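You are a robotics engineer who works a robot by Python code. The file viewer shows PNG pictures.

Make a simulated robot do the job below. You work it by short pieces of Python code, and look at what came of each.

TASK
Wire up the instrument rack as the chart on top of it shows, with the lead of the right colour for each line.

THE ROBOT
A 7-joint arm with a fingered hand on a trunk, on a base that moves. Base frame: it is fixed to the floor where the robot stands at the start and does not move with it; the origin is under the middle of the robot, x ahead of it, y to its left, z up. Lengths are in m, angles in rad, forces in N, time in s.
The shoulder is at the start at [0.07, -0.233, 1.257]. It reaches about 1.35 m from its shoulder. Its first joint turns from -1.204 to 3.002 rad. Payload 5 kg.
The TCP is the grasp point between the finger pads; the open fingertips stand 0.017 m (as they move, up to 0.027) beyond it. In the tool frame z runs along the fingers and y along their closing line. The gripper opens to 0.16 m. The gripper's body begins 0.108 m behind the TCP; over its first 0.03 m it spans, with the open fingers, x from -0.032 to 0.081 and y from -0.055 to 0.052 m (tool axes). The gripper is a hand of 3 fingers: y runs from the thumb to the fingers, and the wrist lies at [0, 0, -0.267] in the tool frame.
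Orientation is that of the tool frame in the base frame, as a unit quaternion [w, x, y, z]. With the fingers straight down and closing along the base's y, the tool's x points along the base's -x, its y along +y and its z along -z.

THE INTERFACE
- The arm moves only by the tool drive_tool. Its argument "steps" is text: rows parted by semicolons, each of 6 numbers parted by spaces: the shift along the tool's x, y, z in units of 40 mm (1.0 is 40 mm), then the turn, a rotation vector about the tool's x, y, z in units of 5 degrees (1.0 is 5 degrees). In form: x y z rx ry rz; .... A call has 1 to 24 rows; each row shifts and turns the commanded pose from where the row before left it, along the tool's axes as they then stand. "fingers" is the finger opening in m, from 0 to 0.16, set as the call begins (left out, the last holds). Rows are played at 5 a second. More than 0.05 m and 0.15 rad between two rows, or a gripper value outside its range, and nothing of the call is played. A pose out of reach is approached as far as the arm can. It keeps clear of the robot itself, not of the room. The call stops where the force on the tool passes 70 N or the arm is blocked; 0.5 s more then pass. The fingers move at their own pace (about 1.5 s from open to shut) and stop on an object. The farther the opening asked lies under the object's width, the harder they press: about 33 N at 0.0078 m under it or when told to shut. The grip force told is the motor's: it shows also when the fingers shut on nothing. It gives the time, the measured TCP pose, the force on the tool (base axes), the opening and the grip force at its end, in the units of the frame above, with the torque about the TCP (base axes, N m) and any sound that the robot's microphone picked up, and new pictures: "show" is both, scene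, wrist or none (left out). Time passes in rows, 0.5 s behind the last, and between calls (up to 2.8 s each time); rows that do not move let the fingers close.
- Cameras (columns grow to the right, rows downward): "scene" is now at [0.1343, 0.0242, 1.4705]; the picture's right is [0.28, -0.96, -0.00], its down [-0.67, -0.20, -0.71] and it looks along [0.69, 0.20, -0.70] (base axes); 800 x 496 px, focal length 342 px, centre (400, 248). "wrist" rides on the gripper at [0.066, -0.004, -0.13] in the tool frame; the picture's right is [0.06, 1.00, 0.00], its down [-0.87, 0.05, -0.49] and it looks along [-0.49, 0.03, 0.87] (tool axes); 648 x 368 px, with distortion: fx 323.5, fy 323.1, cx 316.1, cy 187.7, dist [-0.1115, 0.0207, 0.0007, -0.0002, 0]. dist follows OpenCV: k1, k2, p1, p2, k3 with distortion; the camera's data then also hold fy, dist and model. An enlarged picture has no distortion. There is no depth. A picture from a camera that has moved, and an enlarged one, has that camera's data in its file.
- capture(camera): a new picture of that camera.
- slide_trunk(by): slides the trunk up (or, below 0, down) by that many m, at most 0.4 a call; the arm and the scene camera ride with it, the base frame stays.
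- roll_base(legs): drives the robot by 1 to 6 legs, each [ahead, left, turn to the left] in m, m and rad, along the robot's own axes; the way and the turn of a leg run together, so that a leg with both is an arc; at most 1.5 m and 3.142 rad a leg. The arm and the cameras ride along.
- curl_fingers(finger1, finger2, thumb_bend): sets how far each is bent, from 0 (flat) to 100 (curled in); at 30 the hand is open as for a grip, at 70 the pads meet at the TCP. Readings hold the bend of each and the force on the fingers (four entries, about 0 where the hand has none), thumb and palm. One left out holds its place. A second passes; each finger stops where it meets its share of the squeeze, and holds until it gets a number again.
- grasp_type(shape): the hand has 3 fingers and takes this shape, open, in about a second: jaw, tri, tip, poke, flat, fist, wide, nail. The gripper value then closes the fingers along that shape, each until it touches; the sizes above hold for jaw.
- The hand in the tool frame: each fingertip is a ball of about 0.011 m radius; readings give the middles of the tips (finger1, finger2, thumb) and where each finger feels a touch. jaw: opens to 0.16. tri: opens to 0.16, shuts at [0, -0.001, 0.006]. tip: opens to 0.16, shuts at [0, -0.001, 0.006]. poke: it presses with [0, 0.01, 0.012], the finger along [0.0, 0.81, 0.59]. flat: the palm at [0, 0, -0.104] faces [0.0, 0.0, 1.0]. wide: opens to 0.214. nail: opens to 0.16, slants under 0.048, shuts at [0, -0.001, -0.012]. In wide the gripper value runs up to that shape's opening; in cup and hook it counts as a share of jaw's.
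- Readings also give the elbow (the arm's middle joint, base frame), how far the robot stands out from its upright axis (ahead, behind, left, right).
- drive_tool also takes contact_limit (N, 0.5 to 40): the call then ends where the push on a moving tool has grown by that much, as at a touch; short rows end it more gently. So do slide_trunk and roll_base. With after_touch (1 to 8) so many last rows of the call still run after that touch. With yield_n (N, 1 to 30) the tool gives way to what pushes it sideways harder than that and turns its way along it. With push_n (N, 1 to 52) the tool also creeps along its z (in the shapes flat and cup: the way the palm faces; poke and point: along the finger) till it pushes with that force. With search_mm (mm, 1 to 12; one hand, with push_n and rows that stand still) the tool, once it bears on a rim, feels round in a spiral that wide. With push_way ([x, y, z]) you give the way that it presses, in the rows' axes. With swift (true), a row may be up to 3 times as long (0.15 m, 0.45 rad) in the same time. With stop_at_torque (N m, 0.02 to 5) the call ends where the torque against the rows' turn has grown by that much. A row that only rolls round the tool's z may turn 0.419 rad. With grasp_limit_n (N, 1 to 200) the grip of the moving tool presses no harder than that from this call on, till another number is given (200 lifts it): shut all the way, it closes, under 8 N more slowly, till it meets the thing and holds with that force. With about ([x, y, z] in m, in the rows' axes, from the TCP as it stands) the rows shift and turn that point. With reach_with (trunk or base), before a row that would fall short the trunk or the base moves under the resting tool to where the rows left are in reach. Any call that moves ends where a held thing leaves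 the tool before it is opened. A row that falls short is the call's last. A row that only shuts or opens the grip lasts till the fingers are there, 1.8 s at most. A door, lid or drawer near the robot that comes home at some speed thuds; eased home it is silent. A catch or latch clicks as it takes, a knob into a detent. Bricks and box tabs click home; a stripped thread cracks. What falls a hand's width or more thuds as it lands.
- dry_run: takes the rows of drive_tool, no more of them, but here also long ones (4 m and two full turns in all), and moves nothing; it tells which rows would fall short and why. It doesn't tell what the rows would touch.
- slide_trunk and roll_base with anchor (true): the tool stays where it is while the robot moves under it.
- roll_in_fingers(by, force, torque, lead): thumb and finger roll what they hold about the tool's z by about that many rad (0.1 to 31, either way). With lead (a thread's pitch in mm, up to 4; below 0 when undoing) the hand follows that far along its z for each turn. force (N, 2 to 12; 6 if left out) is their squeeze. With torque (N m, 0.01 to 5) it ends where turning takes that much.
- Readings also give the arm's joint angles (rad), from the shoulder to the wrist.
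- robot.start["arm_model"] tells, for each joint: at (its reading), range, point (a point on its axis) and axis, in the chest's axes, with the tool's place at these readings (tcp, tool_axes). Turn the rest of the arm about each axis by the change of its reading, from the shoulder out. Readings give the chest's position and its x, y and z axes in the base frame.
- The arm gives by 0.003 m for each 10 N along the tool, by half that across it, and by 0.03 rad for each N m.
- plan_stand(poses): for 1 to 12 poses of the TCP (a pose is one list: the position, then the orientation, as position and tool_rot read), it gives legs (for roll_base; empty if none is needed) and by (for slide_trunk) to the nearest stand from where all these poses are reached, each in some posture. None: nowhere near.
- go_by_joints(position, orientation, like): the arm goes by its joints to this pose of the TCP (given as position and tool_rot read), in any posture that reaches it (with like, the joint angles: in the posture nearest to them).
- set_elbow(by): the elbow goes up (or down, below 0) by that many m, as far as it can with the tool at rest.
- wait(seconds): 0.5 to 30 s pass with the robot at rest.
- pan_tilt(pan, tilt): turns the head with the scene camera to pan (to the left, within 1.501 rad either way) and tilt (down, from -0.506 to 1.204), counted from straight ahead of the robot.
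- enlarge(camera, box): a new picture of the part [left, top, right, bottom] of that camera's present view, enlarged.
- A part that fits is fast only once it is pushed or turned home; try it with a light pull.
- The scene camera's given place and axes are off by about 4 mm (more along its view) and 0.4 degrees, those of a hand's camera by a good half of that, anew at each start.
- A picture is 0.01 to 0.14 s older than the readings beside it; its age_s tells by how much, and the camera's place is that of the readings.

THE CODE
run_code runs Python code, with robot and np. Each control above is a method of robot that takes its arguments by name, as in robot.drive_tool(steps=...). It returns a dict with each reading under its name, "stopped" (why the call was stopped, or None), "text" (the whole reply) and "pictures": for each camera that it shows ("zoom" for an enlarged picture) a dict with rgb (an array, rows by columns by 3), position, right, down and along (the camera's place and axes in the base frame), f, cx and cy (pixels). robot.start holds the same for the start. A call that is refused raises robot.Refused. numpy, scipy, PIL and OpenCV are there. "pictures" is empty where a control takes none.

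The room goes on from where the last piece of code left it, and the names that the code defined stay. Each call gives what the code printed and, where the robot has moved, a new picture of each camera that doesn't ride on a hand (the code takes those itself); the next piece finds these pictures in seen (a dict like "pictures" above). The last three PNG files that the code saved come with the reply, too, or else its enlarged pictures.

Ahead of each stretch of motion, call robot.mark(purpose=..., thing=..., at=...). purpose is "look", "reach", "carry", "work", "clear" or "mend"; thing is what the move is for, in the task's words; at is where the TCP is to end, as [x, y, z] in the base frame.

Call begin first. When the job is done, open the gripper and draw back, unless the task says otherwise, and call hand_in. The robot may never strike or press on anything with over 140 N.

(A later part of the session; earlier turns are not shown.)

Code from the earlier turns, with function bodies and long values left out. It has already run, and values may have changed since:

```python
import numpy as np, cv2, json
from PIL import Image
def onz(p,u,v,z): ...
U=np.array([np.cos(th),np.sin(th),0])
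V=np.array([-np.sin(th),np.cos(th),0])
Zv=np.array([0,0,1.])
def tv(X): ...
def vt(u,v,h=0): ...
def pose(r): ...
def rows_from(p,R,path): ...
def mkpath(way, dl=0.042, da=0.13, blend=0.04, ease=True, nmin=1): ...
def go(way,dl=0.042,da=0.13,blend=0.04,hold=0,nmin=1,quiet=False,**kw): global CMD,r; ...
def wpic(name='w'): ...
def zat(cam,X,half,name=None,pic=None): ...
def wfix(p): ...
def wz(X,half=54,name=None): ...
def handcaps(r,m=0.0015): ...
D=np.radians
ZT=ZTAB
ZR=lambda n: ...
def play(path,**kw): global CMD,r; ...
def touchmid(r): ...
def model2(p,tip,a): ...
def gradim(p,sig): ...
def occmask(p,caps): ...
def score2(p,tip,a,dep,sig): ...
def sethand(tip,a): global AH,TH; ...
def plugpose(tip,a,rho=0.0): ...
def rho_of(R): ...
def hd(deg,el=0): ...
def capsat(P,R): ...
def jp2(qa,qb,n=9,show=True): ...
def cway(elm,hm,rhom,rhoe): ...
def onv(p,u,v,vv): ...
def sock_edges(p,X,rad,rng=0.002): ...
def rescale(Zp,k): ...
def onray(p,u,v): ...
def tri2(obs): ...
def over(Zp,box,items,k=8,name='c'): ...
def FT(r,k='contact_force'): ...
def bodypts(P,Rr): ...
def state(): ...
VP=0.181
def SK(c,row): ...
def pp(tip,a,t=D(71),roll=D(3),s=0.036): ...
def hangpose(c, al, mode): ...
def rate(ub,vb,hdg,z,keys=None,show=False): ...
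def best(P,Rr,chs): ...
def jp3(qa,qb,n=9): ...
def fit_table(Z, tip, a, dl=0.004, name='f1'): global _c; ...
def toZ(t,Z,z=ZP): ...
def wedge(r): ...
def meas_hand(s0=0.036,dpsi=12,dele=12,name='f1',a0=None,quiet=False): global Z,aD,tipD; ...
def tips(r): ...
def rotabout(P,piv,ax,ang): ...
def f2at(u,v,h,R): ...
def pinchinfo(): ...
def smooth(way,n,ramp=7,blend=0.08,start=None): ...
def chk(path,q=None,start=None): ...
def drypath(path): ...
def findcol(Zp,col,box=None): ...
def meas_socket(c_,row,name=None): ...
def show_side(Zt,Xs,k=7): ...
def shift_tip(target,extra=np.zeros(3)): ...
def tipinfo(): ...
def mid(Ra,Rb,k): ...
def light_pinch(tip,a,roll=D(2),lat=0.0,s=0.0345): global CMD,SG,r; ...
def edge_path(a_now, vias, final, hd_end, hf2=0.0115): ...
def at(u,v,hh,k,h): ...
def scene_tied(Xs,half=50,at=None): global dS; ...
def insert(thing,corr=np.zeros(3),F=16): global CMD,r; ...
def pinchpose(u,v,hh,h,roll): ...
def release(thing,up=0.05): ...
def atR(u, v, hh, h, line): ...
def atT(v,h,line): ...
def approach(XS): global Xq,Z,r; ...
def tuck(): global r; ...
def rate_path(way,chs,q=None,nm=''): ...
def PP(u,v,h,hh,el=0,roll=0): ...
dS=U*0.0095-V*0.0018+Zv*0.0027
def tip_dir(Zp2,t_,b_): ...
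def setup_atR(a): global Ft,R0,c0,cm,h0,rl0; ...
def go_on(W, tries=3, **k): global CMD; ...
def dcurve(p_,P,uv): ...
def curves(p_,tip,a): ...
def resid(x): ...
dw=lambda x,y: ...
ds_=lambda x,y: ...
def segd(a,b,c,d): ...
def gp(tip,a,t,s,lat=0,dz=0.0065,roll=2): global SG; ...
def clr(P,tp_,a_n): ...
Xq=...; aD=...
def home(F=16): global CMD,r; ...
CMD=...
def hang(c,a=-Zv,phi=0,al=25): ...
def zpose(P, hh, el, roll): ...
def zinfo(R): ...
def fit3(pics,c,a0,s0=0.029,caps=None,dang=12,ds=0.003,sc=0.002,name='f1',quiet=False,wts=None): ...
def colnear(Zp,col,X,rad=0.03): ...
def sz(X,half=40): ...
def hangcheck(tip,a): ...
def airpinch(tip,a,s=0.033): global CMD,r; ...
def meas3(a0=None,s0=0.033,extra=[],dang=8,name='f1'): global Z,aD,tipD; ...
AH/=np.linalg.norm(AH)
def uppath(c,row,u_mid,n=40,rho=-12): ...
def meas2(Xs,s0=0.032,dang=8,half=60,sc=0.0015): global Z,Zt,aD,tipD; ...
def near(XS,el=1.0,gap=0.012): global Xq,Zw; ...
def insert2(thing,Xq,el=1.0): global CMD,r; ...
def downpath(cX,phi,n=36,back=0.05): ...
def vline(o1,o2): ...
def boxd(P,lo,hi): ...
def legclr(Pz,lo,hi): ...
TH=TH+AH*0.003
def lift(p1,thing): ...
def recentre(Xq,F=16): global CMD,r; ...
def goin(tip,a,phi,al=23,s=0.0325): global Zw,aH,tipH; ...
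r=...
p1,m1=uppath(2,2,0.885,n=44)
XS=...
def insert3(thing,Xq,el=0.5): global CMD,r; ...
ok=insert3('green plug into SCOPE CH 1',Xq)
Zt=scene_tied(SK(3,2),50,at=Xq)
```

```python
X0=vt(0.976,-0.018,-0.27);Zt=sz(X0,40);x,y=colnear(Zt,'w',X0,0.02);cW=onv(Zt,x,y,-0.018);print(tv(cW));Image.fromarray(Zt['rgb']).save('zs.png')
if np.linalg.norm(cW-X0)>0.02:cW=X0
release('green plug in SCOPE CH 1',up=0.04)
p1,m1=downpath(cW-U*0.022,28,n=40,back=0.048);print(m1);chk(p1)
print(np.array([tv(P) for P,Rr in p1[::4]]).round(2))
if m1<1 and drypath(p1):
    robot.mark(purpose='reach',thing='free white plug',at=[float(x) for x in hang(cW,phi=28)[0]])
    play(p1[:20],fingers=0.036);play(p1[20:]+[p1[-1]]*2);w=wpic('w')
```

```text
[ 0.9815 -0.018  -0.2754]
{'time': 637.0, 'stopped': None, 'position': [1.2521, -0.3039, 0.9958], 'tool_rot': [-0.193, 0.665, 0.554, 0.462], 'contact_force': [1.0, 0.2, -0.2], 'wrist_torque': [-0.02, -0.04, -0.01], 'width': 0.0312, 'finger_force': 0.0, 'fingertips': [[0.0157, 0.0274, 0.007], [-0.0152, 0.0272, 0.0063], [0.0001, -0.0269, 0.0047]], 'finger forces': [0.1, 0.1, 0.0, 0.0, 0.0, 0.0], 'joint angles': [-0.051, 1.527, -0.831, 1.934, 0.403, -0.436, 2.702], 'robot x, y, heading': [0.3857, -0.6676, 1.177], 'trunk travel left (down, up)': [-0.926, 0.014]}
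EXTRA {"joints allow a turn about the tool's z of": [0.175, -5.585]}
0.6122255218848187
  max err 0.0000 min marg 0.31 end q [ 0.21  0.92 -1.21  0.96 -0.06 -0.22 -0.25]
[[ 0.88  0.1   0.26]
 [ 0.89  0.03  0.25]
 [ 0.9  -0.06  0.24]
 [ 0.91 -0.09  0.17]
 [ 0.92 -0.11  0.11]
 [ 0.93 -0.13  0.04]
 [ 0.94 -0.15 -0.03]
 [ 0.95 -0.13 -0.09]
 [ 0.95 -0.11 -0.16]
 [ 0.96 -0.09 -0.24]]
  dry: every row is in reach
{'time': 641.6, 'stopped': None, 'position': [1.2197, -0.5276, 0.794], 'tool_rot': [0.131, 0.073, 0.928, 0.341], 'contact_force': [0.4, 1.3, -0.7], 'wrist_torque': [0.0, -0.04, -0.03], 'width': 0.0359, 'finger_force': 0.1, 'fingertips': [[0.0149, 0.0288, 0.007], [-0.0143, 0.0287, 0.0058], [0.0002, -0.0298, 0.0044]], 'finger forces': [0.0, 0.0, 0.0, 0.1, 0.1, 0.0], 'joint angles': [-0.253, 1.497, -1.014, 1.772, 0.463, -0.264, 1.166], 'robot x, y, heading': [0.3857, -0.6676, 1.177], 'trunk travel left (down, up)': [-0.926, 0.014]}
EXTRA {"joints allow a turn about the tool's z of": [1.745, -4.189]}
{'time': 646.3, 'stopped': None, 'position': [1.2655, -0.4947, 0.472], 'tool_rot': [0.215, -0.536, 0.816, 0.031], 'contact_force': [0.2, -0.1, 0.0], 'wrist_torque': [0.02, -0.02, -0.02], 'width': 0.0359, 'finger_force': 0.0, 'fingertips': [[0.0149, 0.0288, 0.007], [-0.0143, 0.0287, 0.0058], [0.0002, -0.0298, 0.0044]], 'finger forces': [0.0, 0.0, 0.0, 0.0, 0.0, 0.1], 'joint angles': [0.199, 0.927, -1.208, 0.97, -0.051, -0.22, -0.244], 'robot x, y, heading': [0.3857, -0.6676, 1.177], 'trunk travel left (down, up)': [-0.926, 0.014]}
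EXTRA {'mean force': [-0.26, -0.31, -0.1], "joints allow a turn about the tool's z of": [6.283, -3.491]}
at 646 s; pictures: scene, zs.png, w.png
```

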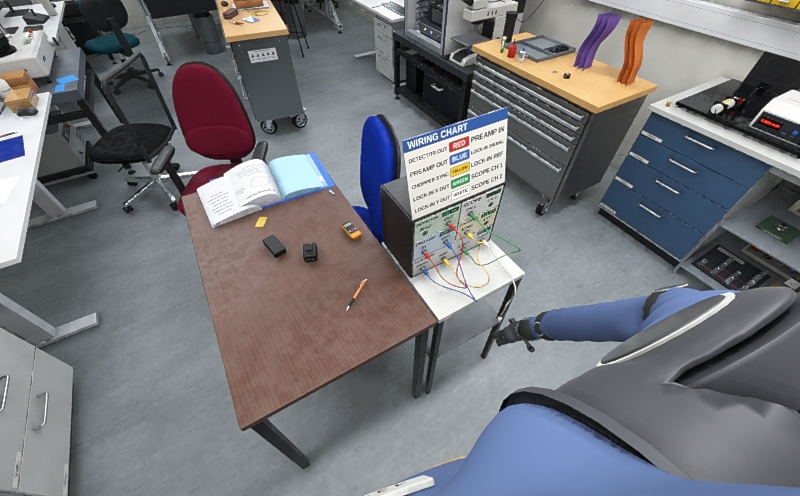

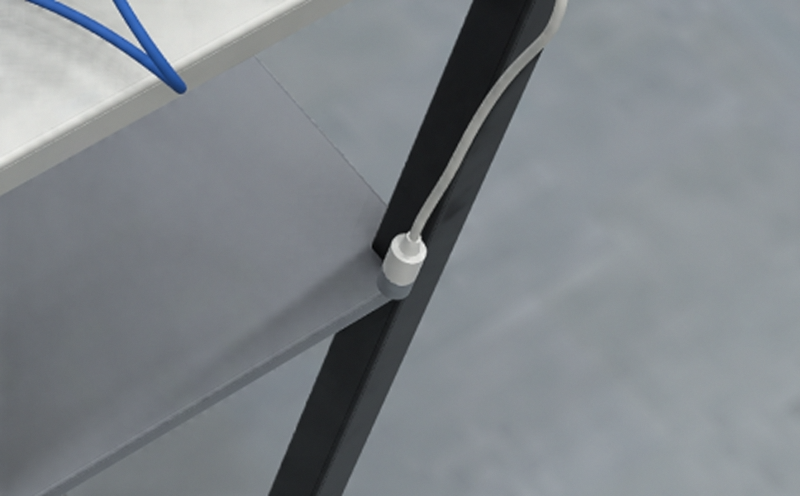

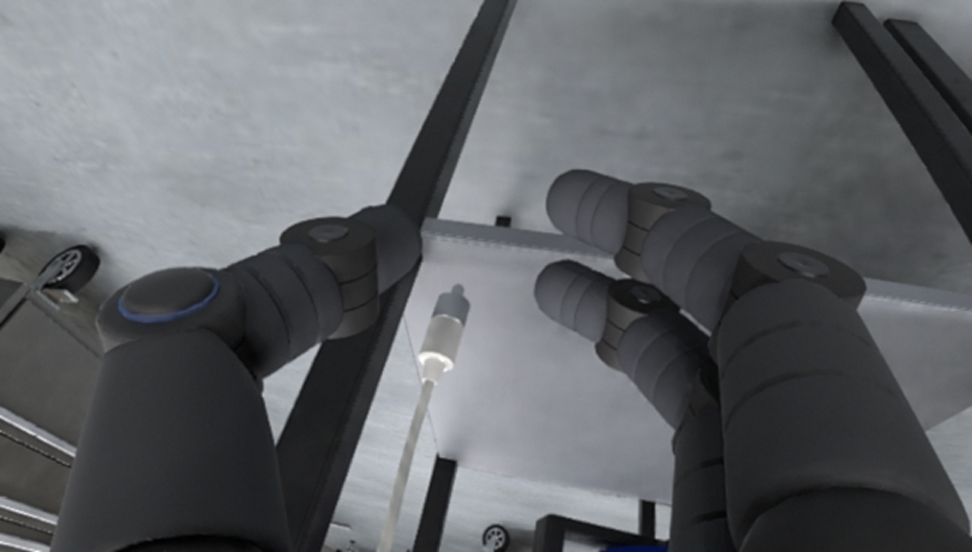

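```python
Wn=wfix(w);Zt0=Zt
X,res=tri2([(Wn,441/1.5,340/1.5),(Zt0,405,259)]);print(tv(X),res)
Zw=wz(X-Zv*0.006,60);tipH,aH=fit3([Zw,Zt0],X,-Zv,s0=0.03,caps=handcaps(r,-0.001),dang=15,ds=0.004,sc=0.002)
tip1,a1=fit3([Zw],X,aH,s0=0.03,caps=handcaps(r,-0.001),dang=8,ds=0.004,sc=0.003,name='f2')
print('leg front-left',vline((Wn,352/1.5,400/1.5),(Zt0,357,400)),'front-right',vline((Wn,296/1.5,400/1.5),(Zt0,383,400)))
for phi in (15,28,40):
    H=hang(tipH-aH*0.033,aH,phi=phi,al=23);print(phi,legclr(H,(1.0,-0.008,-1),(1.03,0.02,0)),'shelf',boxd(bodypts(*H),(0.0,-0.006,-0.03),(1.03,0.5,0)).min().round(3),'wrist',tv(H[0]-H[1][:,2]*0.267).round(3),zinfo(H[1]));chk(mkpath([CMD,H],0.03,0.1))
Zs=zat('scene',vt(0.95,0.05,0.05),70,'zs')
```

```text
[ 0.9738 -0.02   -0.2702] [np.float64(0.5865412501866203), np.float64(0.5865412501866043)]
fit3 tip [ 0.972  -0.021  -0.2977] body [ 0.9727 -0.0204 -0.2687] a(u,v,z) [-0.023 -0.019 -1.   ] n 129 res 0.48
fit3 tip [ 0.9724 -0.0195 -0.2989] body [ 0.9731 -0.0186 -0.2699] a(u,v,z) [-0.025 -0.032 -0.999] n 68 res 0.29
leg front-left [ 1.0028 -0.0096] front-right [ 1.0241 -0.0097]
15 [52 72 84 46 66 69  3  2  8 15] shelf 0.074 wrist [ 0.953 -0.126 -0.014] [ 77.5 -68.3 157.2]
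  max err 0.0000 min marg 0.76 end q [ 0.32  0.88 -1.24  0.79 -0.19  0.   -0.46]
28 [53 72 87 44 65 70 10 11 17 27] shelf 0.078 wrist [ 0.928 -0.117 -0.014] [ 63.7 -68.5 156.3]
  max err 0.0000 min marg 0.80 end q [ 0.29  0.88 -1.17  0.84 -0.21 -0.14 -0.28]
40 [53 72 88 42 62 71 16 18 24 36] shelf 0.079 wrist [ 0.908 -0.104 -0.014] [ 50.8 -68.7 155.4]
  max err 0.0000 min marg 0.83 end q [ 0.28  0.86 -1.1   0.86 -0.26 -0.27 -0.13]
at 646 s; pictures: f1.png, f2.png, zs.png
```

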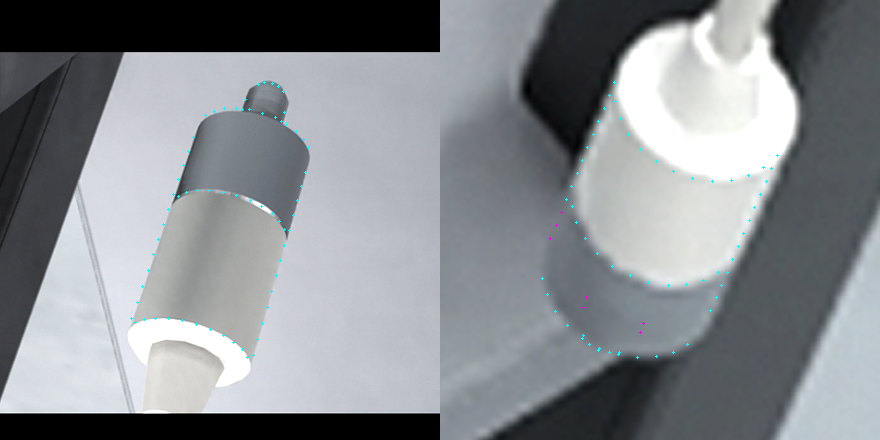

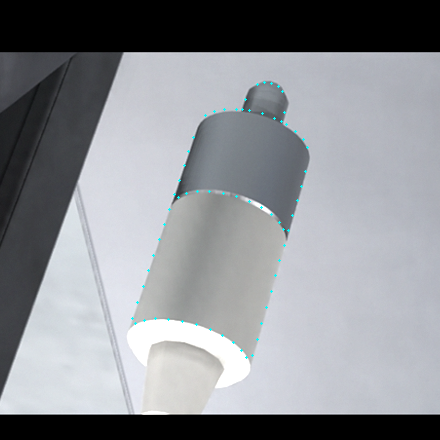

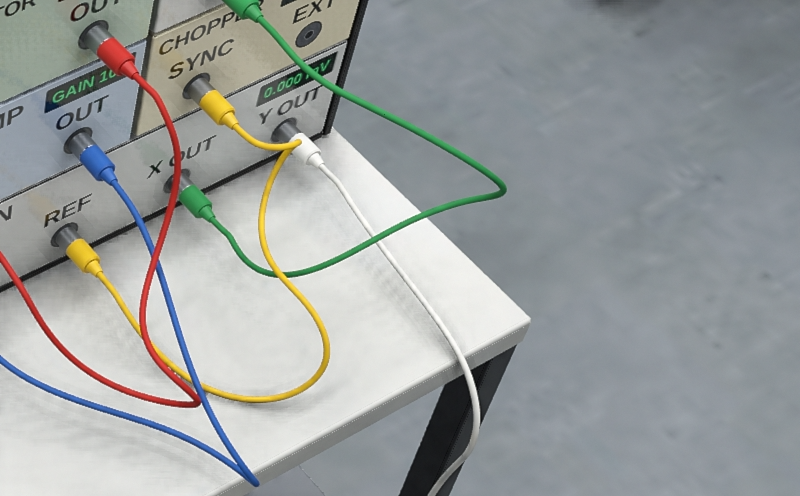

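```python
tipH,aH=tip1,a1
t1=tipH.copy();goin(tipH,aH,28,al=22,s=0.032)
t2=tipH.copy();Zw=wz(tipH-aH*0.024,66);tipH,aH=fit3([Zw],tipH-aH*0.029,aH,caps=handcaps(r,-0.001),dang=6,ds=0.003,sc=0.0025,name='f2');print((tipH-t2)*1e3,(tipH-t1)*1e3)
if np.linalg.norm(tipH-t2)<0.0012 and np.linalg.norm(tipH-t1)<0.004:
    ok=airpinch(tipH,aH,s=0.033);print(ok)
    if ok:meas3(aH,s0=0.034,dang=14)
w=wpic('w')
```

```text
dry: every row is in reach
None [ 0.1  0.4 -0.7] [0.1, 0.0, 0.0, 0.1, 0.0, 0.0]
fit3 tip [ 0.9742 -0.0183 -0.2996] body [ 0.975  -0.0174 -0.2706] a(u,v,z) [-0.026 -0.031 -0.999] n 54 res 0.40
pinch mid: s 32.1 along-line -0.3 across -2.3 | tip dist 46.6
fit3 tip [ 0.9742 -0.0181 -0.2998] body [ 0.975  -0.0172 -0.2708] a(u,v,z) [-0.027 -0.031 -0.999] n 53 res 0.41
[ 0.0705  0.1944 -0.2228] [ 2.2355  0.6159 -0.9334]
pinch mid: s 36.1 along-line 1.6 across -0.3 | tip dist 34.2
bend [66.0, 68.0, 70.0] f2 [ 0.9621 -0.0073 -0.2662] th [ 0.9868 -0.0237 -0.2656] forces [0.1, 11.7, 0.1, 0.0, 11.7, 0.0] [ 0.3 -0.2  0.1]
  touches [None, array([ 0.9679, -0.0116, -0.2669]), array([ 0.979 , -0.0205, -0.2648])]
  wedge 7  touch dist 0.0144 tip dist 0.0296
bend [66.0, 66.0, 70.0] f2 [ 0.958  -0.0065 -0.2683] th [ 0.9806 -0.024  -0.2624] forces [0.0, 17.1, 0.0, 0.0, 16.0, 0.0] [-1.   1.   0.5]
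  touches [None, array([ 0.962 , -0.0131, -0.2654]), array([ 0.9721, -0.0218, -0.2653])]
  wedge 21  touch dist 0.0133 tip dist 0.0292
True
fit3 tip [ 0.974  -0.024  -0.2981] body [ 0.9685 -0.0175 -0.2704] a(u,v,z) [ 0.191 -0.225 -0.956] n 41 res 0.50
in hand mm [10.2336  4.3985 33.8333] [ 0.5012 -0.0752  0.862 ] angle to z 30.5
s 34.1 half wedge 21 nail s 9.2
at 651 s; pictures: scene, f2.png, f1.png, w.png
```

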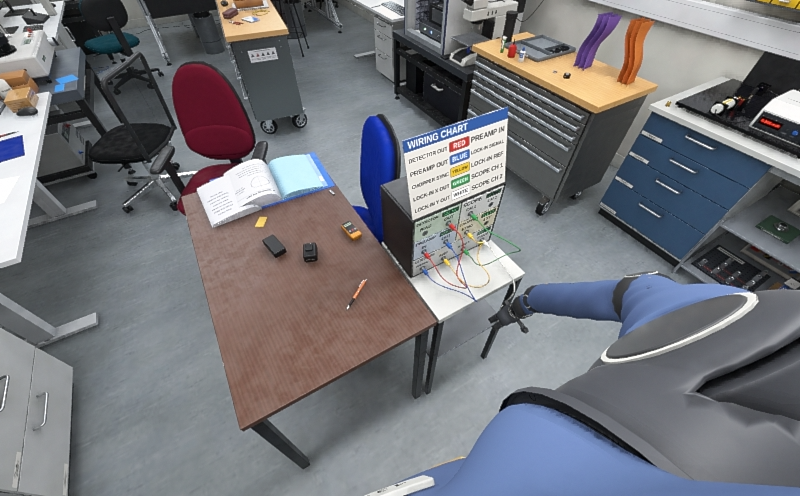

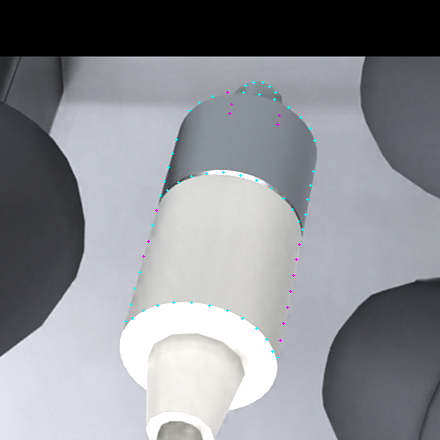

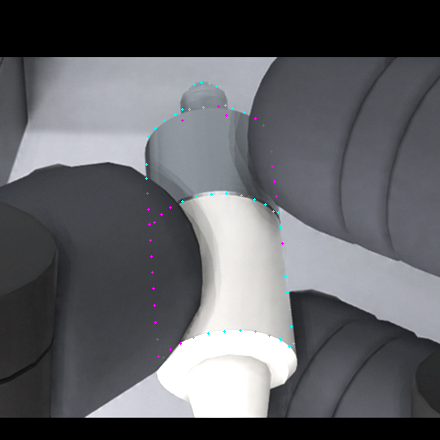

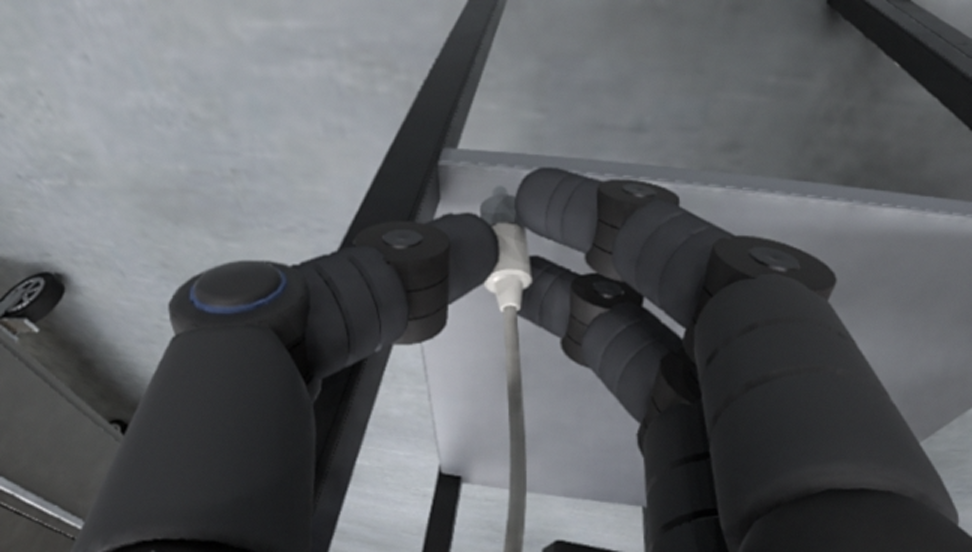

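```python
TH1=TH.copy()
for i in range(4):
    r=robot.wait(seconds=0.5);print(np.round(wedge(r),4),r['finger forces'],r['touch'])
meas3(aD,s0=0.034,dang=6);print((TH-TH1)*1e3,r['fingertips'])
```

```text
[25.4391  0.0147  0.0292] [0.0, 17.1, 0.1, 0.1, 16.1, 0.1] [None, [-0.0097, 0.0134, 0.0044], [-0.0012, 0.0015, 0.0029]]
[20.2831  0.0134  0.0292] [0.0, 17.1, 0.0, 0.0, 16.2, 0.0] [None, [-0.0101, 0.0123, 0.0051], [-0.0017, 0.0021, 0.0026]]
[20.4549  0.0136  0.0292] [0.0, 17.1, 0.1, 0.0, 16.2, 0.0] [None, [-0.0105, 0.0126, 0.0047], [-0.0018, 0.0023, 0.0027]]
[21.5346  0.0139  0.0292] [0.0, 17.2, 0.0, 0.0, 16.2, 0.1] [None, [-0.0098, 0.013, 0.0049], [-0.0019, 0.0017, 0.0031]]
fit3 tip [ 0.9741 -0.0238 -0.2983] body [ 0.9686 -0.0173 -0.2706] a(u,v,z) [ 0.189 -0.222 -0.957] n 42 res 0.50
in hand mm [10.1614  4.3366 34.0975] [ 0.4986 -0.0736  0.8637] angle to z 30.3
s 34.2 half wedge 22 nail s 9.4
[-0.0722 -0.0619  0.2642] [[0.0152, 0.0191, 0.0062], [-0.0151, 0.0174, 0.0086], [-0.0008, -0.0069, 0.0012]]
at 653 s; pictures: scene, f1.png
```

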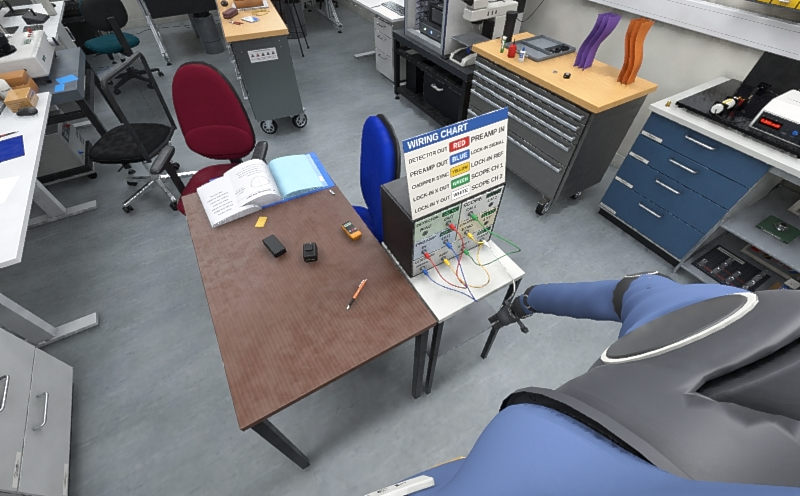

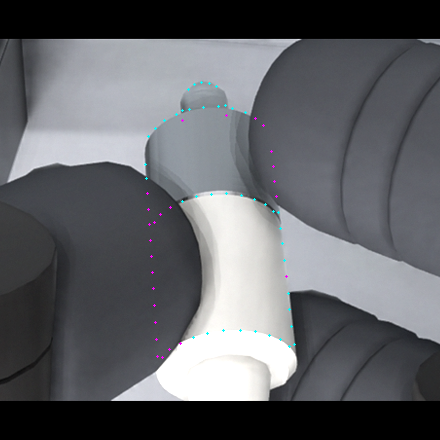

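```python
eo=-V*np.cos(D(28))-U*np.sin(D(28))
robot.mark(purpose='mend',thing='white plug (pinch off centre)',at=[float(x) for x in CMD[0]+eo*0.002])
r=robot.drive_tool(steps=ZR(2),fingers=0.019)
go([(CMD[0]+eo*0.002-Zv*0.002,CMD[1])],hold=2,quiet=True);print(r['finger forces'])
T=[]
for i in range(4):
    Zw=wz(t2+Zv*0.024,66);tipH,aH=fit3([Zw],t2+Zv*0.029,-Zv,caps=handcaps(r,-0.001),dang=8,ds=0.003,sc=0.0025,name='f2');hangcheck(tipH,aH);T.append(tipH)
```

```text
[0.0, 0.0, 0.1, 0.0, 0.0, 0.0]
fit3 tip [ 0.9732 -0.0177 -0.2994] body [ 0.9741 -0.0167 -0.2704] a(u,v,z) [-0.031 -0.032 -0.999] n 55 res 0.37
pinch mid: s 32.2 along-line 0.0 across -1.3 | tip dist 44.1
fit3 tip [ 0.9732 -0.0177 -0.2994] body [ 0.9741 -0.0167 -0.2704] a(u,v,z) [-0.031 -0.032 -0.999] n 55 res 0.35
pinch mid: s 32.2 along-line 0.0 across -1.3 | tip dist 44.1
fit3 tip [ 0.9732 -0.0177 -0.2993] body [ 0.9741 -0.0168 -0.2703] a(u,v,z) [-0.031 -0.032 -0.999] n 55 res 0.42
pinch mid: s 32.1 along-line 0.0 across -1.3 | tip dist 44.1
fit3 tip [ 0.9732 -0.0177 -0.2993] body [ 0.9741 -0.0168 -0.2703] a(u,v,z) [-0.031 -0.032 -0.999] n 55 res 0.38
pinch mid: s 32.1 along-line 0.0 across -1.3 | tip dist 44.1
at 656 s; pictures: scene, f2.png
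```

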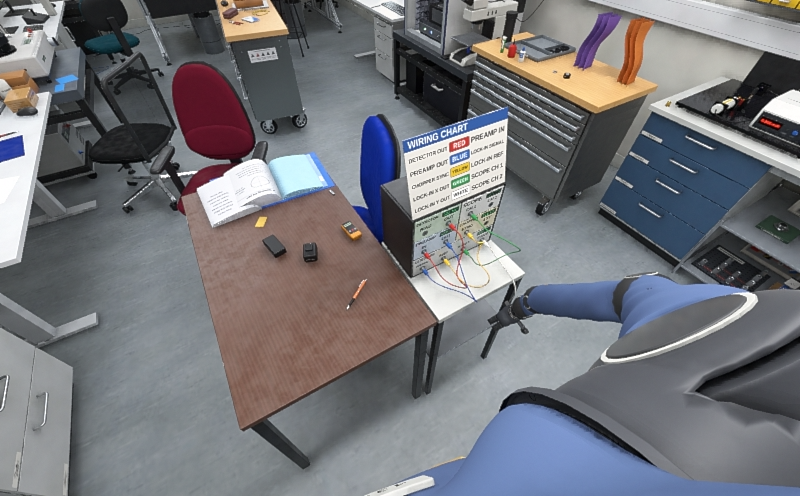

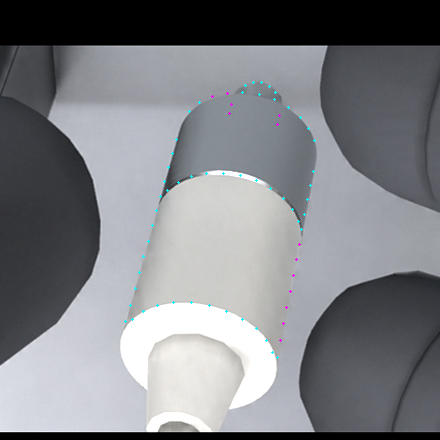

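```python
r=robot.curl_fingers(finger2=70,thumb_bend=70);pinchinfo()
if wedge(r)[0]<11:
    r=robot.curl_fingers(finger2=80,thumb_bend=76);pinchinfo();print(r['touch'],r['fingertips'])
meas3(aH,s0=0.033,dang=14);print(robot.capture(camera='wrist').keys())
```

```text
bend [66.0, 68.0, 70.0] f2 [ 0.9615 -0.0098 -0.2688] th [ 0.9867 -0.0263 -0.2664] forces [0.0, 12.5, 0.1, 0.0, 12.7, 0.0] [-0.9  0.9 -0.7]
  touches [None, array([ 0.9676, -0.0142, -0.2675]), array([ 0.9795, -0.0209, -0.2673])]
  wedge 2  touch dist 0.0136 tip dist 0.0302
bend [66.0, 65.0, 70.0] f2 [ 0.9566 -0.0091 -0.2692] th [ 0.9801 -0.027  -0.264 ] forces [0.0, 14.5, 0.0, 0.0, 14.6, 0.1] [-0.5  0.5  1.2]
  touches [None, array([ 0.9607, -0.0143, -0.2681]), array([ 0.974 , -0.0206, -0.2665])]
  wedge 4  touch dist 0.0148 tip dist 0.0301
[None, [-0.0104, 0.0136, 0.0059], [-0.0052, -0.0002, 0.0045]] [[0.0156, 0.0201, 0.0051], [-0.0149, 0.0182, 0.0079], [0.0, -0.007, 0.0011]]
fit3 tip [ 0.9743 -0.0244 -0.2974] body [ 0.969  -0.0172 -0.2698] a(u,v,z) [ 0.183 -0.248 -0.951] n 46 res 0.60
in hand mm [ 7.9154  3.4384 32.5285] [ 0.5242 -0.0687  0.8488] angle to z 31.9
s 31.7 half wedge 4 nail s 7.2
dict_keys(['stopped', 'text', 'taken', 'pictures'])
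at 658 s; pictures: scene, f1.png
```

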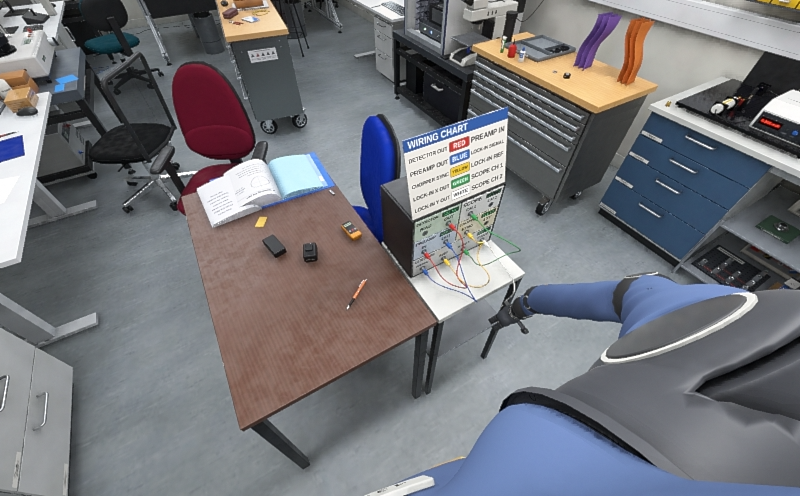

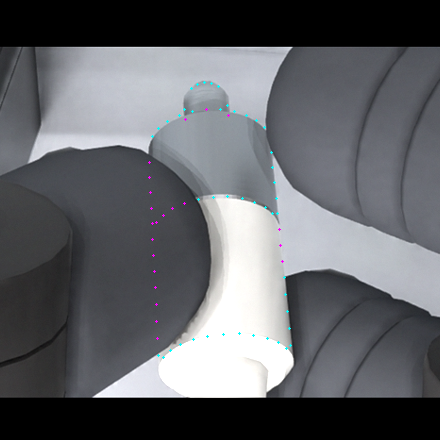

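```python
Zq=dict(Zs,position=Zs['position']+dS);print([tv(onz(Zq,505,189,ZT+h_)).round(3) for h_ in (0.06,0.09,0.12)])
p,R=pose(r);zi=zinfo(R);ro=zi[2]-360 if zi[2]>0 else zi[2];S=SK(3,2);t=tv(p)
E1=plugpose(S-V*0.13+Zv*0.03,hd(92,2),D(-20));E2=plugpose(S-V*0.05+Zv*0.002,hd(90,0),D(-10))
way=[zpose(vt(t[0]-0.01,-0.10,t[2]+0.06),(zi[0]+95)/2,-58,ro+25),zpose(vt(0.965,-0.135,-0.03),100,-43,-118),zpose(vt(0.97,-0.10,0.16),99,-32,-60),E1,E2]
p1,m1=smooth(way,44,ramp=6,blend=0.05);print(m1);chk(p1)
print([int(legclr(P,(1.002,-0.01,-1),(1.025,0.02,0)).min()) for P in p1[:12]])
if m1<1 and drypath(p1):
    ok=lift(p1,'white plug to SCOPE CH 2');w=wpic('w')
    if ok:XS=meas_socket(3,2);meas2(XS,s0=0.032,dang=10)
```

```text
[array([1.045, 0.052, 0.06 ]), array([1.02 , 0.037, 0.09 ]), array([0.995, 0.021, 0.12 ])]
0.5937701926196847
  max err 0.0000 min marg 0.00 end q [-0.08  1.52 -0.8   1.74  0.34 -0.25  3.  ]
[8, 13, 23, 37, 53, 65, 75, 79, 81, 83, 85, 88]
  dry: every row is in reach
{'time': 662.9, 'stopped': None, 'position': [1.2625, -0.5348, 0.8251], 'tool_rot': [0.003, 0.144, 0.88, 0.453], 'contact_force': [-0.5, 0.2, -0.1], 'wrist_torque': [0.03, 0.01, -0.02], 'width': 0.0164, 'finger_force': 14.0, 'fingertips': [[0.0156, 0.0201, 0.0051], [-0.0149, 0.0182, 0.0079], [0.0, -0.007, 0.0011]], 'finger forces': [0.0, 14.1, 0.0, 0.0, 14.1, 0.0], 'joint angles': [-0.541, 1.478, -0.75, 1.573, 0.634, 0.164, 1.492], 'robot x, y, heading': [0.3857, -0.6676, 1.177], 'trunk travel left (down, up)': [-0.926, 0.014]}
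EXTRA {'touch': [None, [-0.0106, 0.012, 0.0065], [-0.0049, 0.0001, 0.0052]], "joints allow a turn about the tool's z of": [2.618, -4.538]}
[-0.5  0.  -0.1]
{'time': 668.4, 'stopped': None, 'position': [1.339, -0.3361, 0.9658], 'tool_rot': [-0.24, 0.726, 0.484, 0.427], 'contact_force': [0.5, 0.6, 0.4], 'wrist_torque': [0.0, 0.01, 0.01], 'width': 0.0158, 'finger_force': 14.1, 'fingertips': [[0.0156, 0.0201, 0.0051], [-0.0149, 0.0182, 0.0079], [0.0, -0.007, 0.0011]], 'finger forces': [0.1, 14.5, 0.1, 0.0, 14.3, 0.1], 'joint angles': [-0.321, 1.52, -0.548, 1.747, 0.335, -0.246, 2.991], 'robot x, y, heading': [0.3857, -0.6676, 1.177], 'trunk travel left (down, up)': [-0.926, 0.014]}
EXTRA {'mean force': [0.11, -0.05, -0.32], 'touch': [None, [-0.0114, 0.0121, 0.0062], [-0.0048, 0.0005, 0.0034]], "joints allow a turn about the tool's z of": [0.0, -5.934]}
tip [0.9751 0.1272 0.2163] F [0.3 0.7 0.4] ff [0.1, 14.5, 0.1, 0.0, 14.3, 0.1]  None 1.177
socket (3, 2) [0.9763 0.181  0.2139] rad 0.01030 n 48 vs grid mm [ 0.3 -0.   0.1]
scene tie [ 0.2 -0.1 -0.3] 0.01067 45
fit3 tip [0.9777 0.1266 0.2204] body [0.9773 0.0976 0.2188] a(u,v,z) [0.011 0.998 0.056] n 81 res 0.79
in hand mm [11.0041  6.2923 30.0442] [ 0.5708 -0.0545  0.8192] angle to z 35.0
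head 89.3 el 3.2 s 31.6 half wedge 1 nail s 5.5 socket-tip [-1.4 54.4 -6.5]
at 668 s; pictures: scene, w.png, zs.png, f1.png
```

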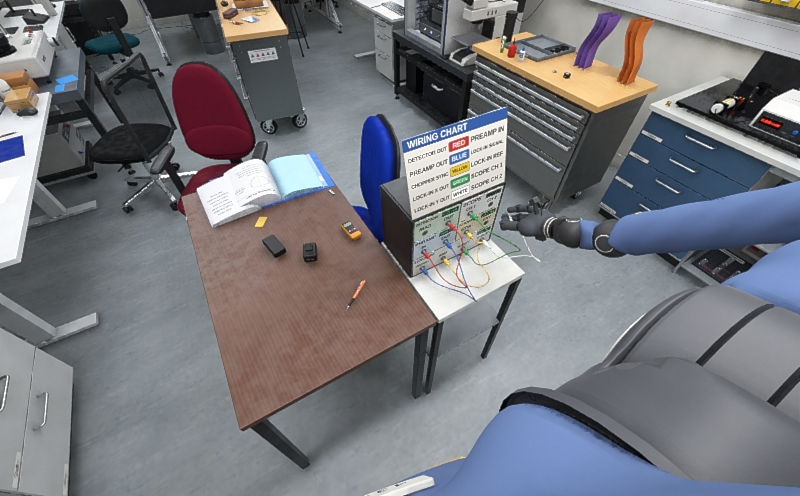

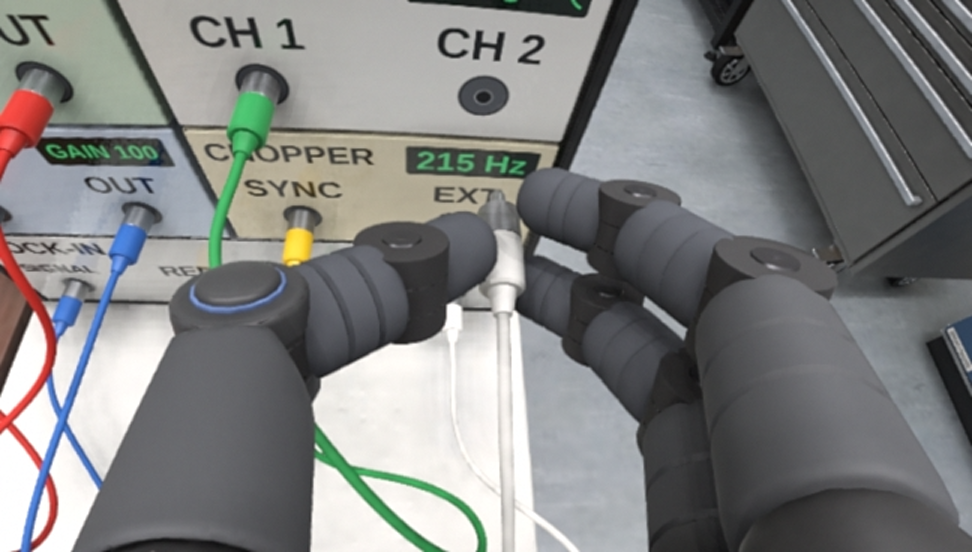

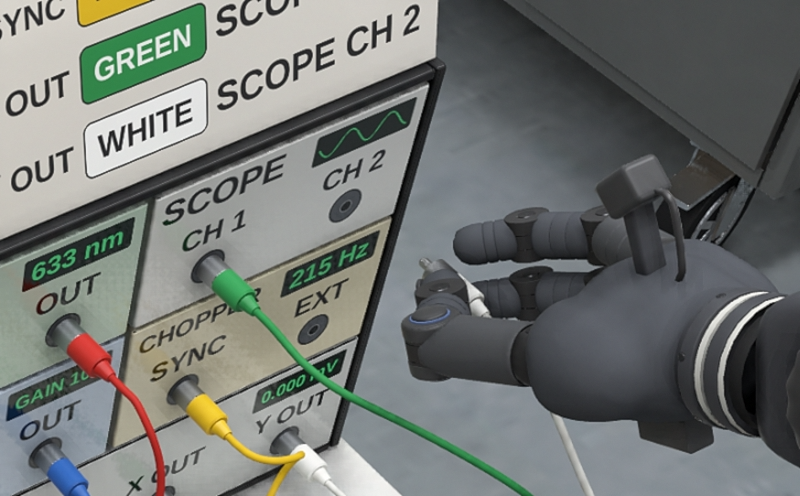

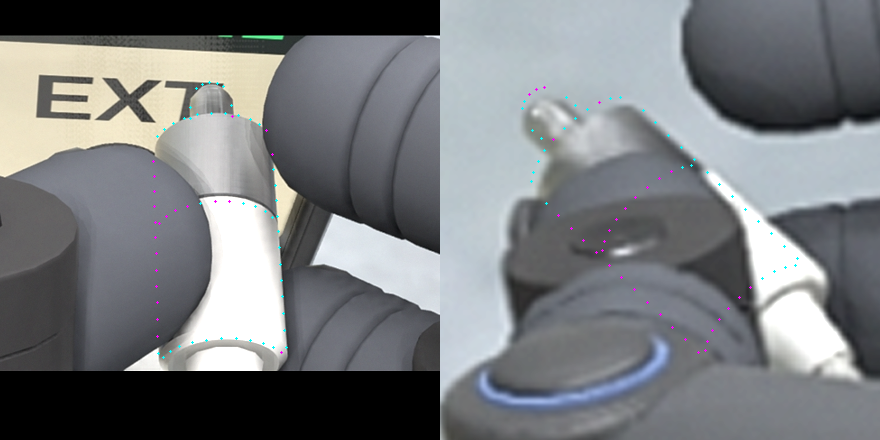

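```python
def near(XS,el=1.0,gap=0.012,drho=0):
    global Xq,Zw
    p,R=pose(r);off=CMD[0]-p;dR=CMD[1]@R.T
    P1=plugpose(XS-V*gap,hd(90,el),rho_of(R)+D(drho));P1=(P1[0]+off,dR@P1[1])
    if not drypath([P1,(P1[0]+V*0.025,P1[1])]):return
    go([(P1[0]-V*0.014,P1[1]),P1],dl=0.013,da=0.06,blend=0.008,hold=2,quiet=True);tipinfo()
    Zw=wz(XS-V*0.006,70,'za');Xq,rad,n,res=sock_edges(Zw,XS,0.0104,0.004);print('socket now',tv(Xq),rad,n)
    meas2(Xq,s0=(TH-pose(r)[1].T@(touchmid(r)-pose(r)[0]))@AH,dang=5,half=50)
near(XS,el=1,drho=-12);print(r['joint angles'])
```

```text
dry: every row is in reach
tip [0.9772 0.1679 0.2119] F [ 0.3 -0.5  0.2] ff [0.0, 14.5, 0.0, 0.0, 14.5, 0.1]  None 1.177
socket now [0.9748 0.181  0.2131] 0.010275663404777877 48
scene tie [-1.2  0.5 -0.8] 0.01066 48
fit3 tip [0.9751 0.1678 0.2118] body [0.9749 0.1388 0.2118] a(u,v,z) [0.008 1.    0.001] n 90 res 0.53
in hand mm [11.2716  4.2787 29.5838] [ 0.5591 -0.0504  0.8276] angle to z 34.2
head 89.5 el 0.1 s 31.2 half wedge 2 nail s 5.5 socket-tip [-0.3 13.2  1.3]
[-0.188, 1.391, -0.515, 1.73, 0.187, -0.393, 2.723]
at 670 s; pictures: scene, za.png, zs.png, f1.png
```

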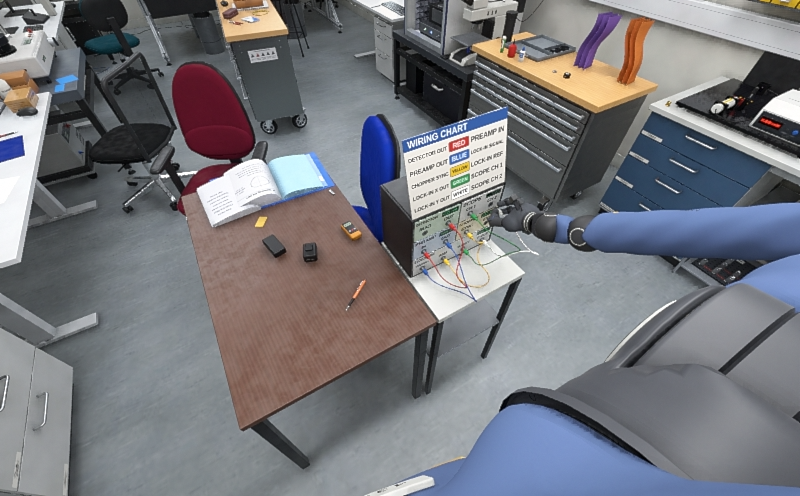

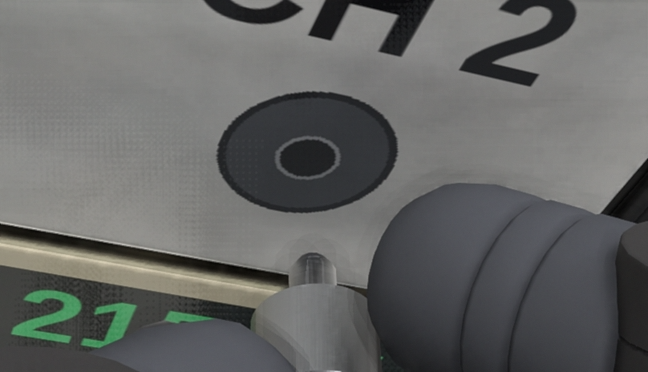

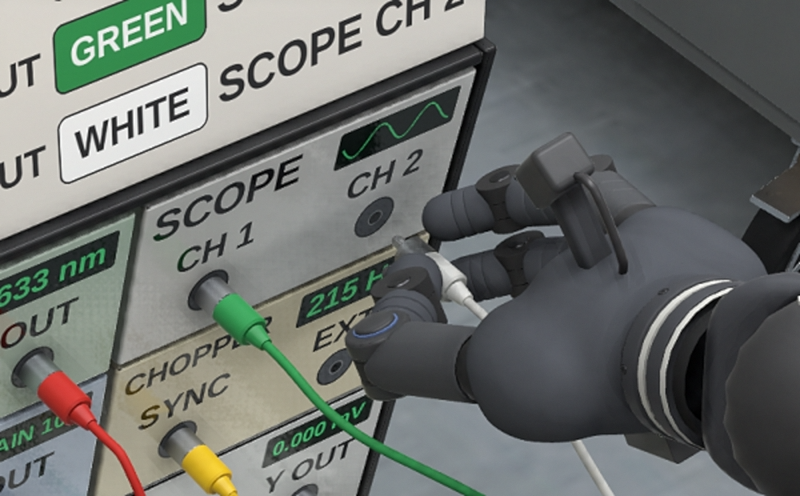

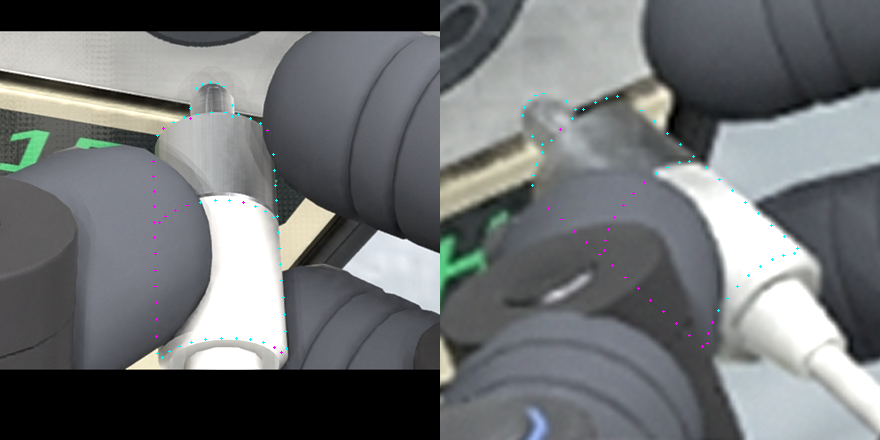

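```python
tuck();ok=insert3('white plug into SCOPE CH 2',Xq);print(ok,tv(touchmid(r)))
Zt=scene_tied(SK(3,1),50,at=Xq);over(Zt,(350,200,520,340),[(model2(Zt,Xq+V*0.009,V)[0],(0,255,255))],k=5,name='c')
```

```text
[[0.0149, 0.0043, 0.0005], [-0.0149, 0.0182, 0.0079], [0.0, -0.007, 0.0011]] [0.1, 14.0, 0.0, 0.0, 16.2, 0.1]
tip [0.9748 0.1854 0.2149] F [-1.  -0.6  0. ] ff [0.0, 14.4, 0.1, 0.0, 17.6, 0.0]  stopped in row 6: the force on the tool changed by as much as was asked; the commanded pose now lies on the row's line, as far along as the tool got 1.177
tip [0.9733 0.1884 0.2111] F [ -1.  -12.7   0.8] ff [0.0, 16.3, 0.1, 0.0, 21.5, 0.0]  None 1.177
no snap
False [0.9737 0.1578 0.2096]
scene tie [ 1.2 -0.4  0.9] 0.01083 21
at 675 s; pictures: scene, zs.png, c.png
```

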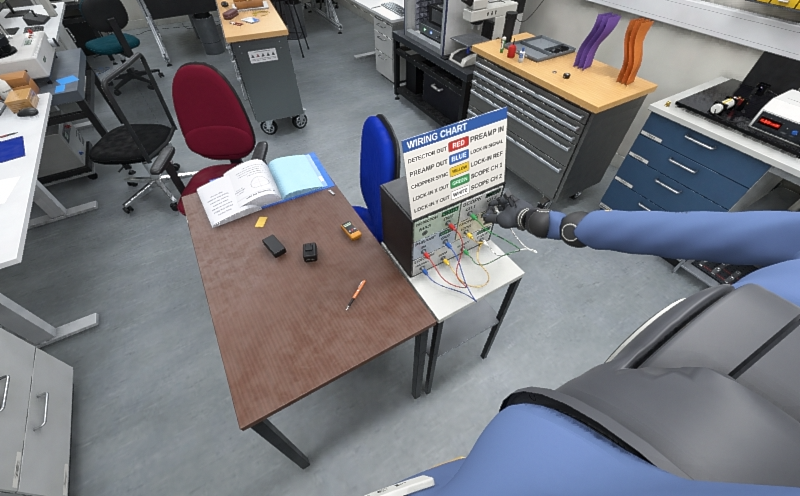

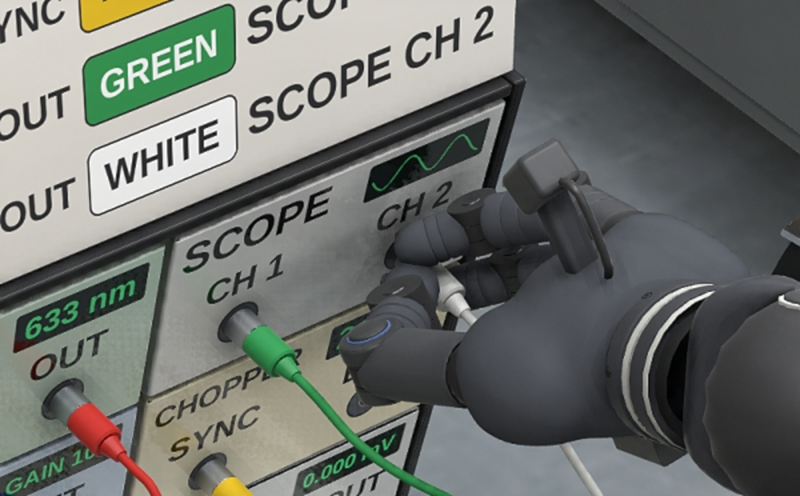

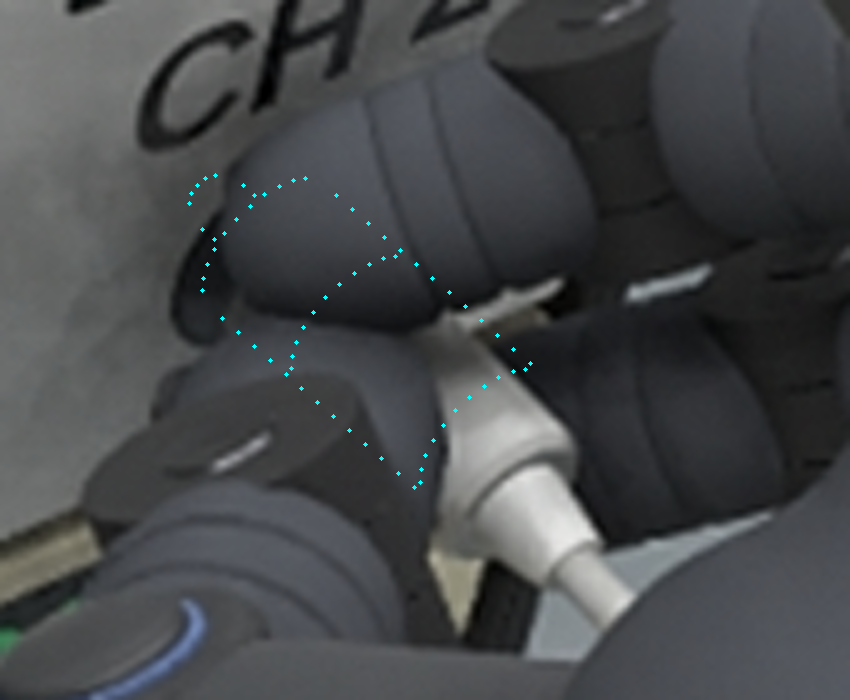

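```python
d=tv(Xq)-tv(touchmid(r));d=(d+tv(Xq)-tv(pose(r)[0]+pose(r)[1]@TH)+[0,0,0.001])/2
path=mkpath([CMD,(CMD[0]+U*d[0]+Zv*d[2],CMD[1])],0.0013,0.02,ease=False)
r=robot.drive_tool(steps='; '.join(rows_from(*CMD,path+[path[-1]]*3)),push_n=13,push_way=[float(x) for x in CMD[1].T@V]);CMD=(pose(r)[0],CMD[1]);tipinfo();print(tv(touchmid(r)))
if r.get('heard')=='snap':
    r=robot.drive_tool(steps=ZR(5),push_n=3,push_way=[float(x) for x in CMD[1].T@(-V)]);CMD=(pose(r)[0],CMD[1]);tipinfo()
Zt=sz(Xq,50);over(Zt,(350,200,520,340),[(model2(Zt,Xq+V*0.009,V)[0],(0,255,255))],k=5,name='c')
```

```text
tip [0.9753 0.1891 0.213 ] F [ -2.6 -14.    0.5] ff [7.9, 14.6, 0.0, 0.1, 21.6, 0.1]  None 1.177
[0.9756 0.1581 0.2119]
at 676 s; pictures: scene, c.png
```

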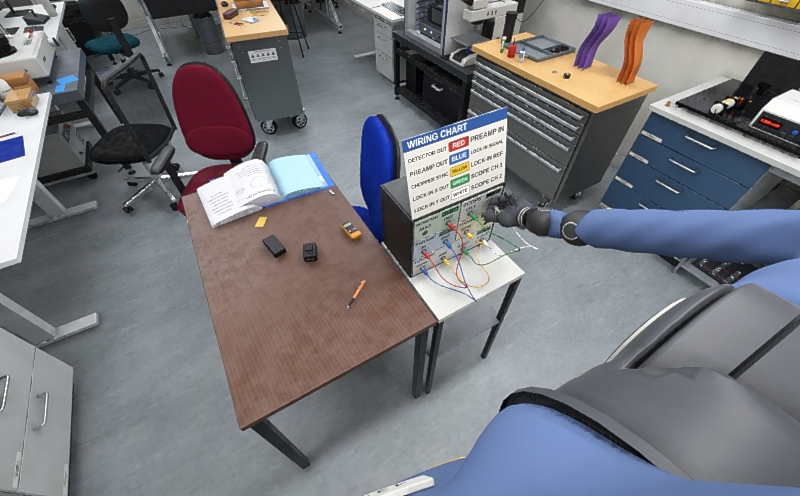

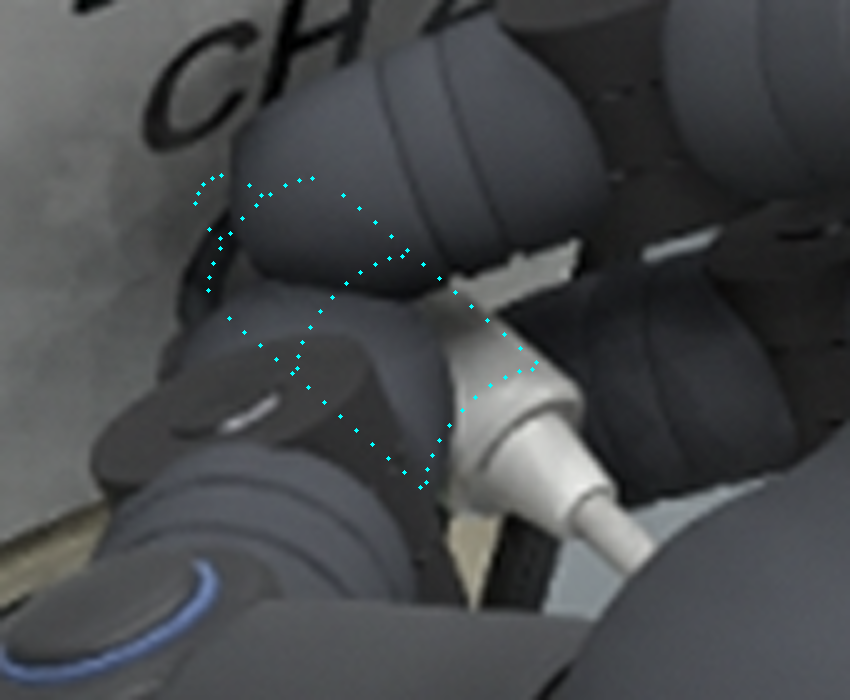

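```python
F=tips(r);l_=F[1]-F[2];l_/=np.linalg.norm(l_);c=touchmid(r)
P=rotabout(CMD,c,l_,D(7));P=(P[0]+Zv*0.0005-U*0.0005,P[1]);path=mkpath([CMD,P],0.002,0.031,ease=False);print(len(path))
r=robot.drive_tool(steps='; '.join(rows_from(*CMD,path+[path[-1]]*3)),push_n=14,push_way=[float(x) for x in CMD[1].T@V]);CMD=(pose(r)[0],P[1]);print(FT(r),r['finger forces'],r.get('heard'),r['stopped'],tv(touchmid(r)))
if r.get('heard')=='snap':
    r=robot.drive_tool(steps=ZR(5),push_n=3,push_way=[float(x) for x in CMD[1].T@(-V)]);CMD=(pose(r)[0],CMD[1]);print(FT(r),r['finger forces'],r.get('heard'),tv(touchmid(r)))
Zt=sz(Xq,50);over(Zt,(350,200,520,340),[(model2(Zt,Xq+V*0.009,V)[0],(0,255,255))],k=5,name='c')
```

```text
4
[ -2.  -12.9  -2.9] [0.0, 15.7, 0.0, 0.1, 20.3, 0.0] snap None [0.9759 0.1604 0.2135]
[-0.7  4.8 -2.4] [0.0, 14.0, 0.0, 0.0, 16.2, 0.0] None [0.9745 0.159  0.2134]
at 679 s; pictures: scene, c.png
```

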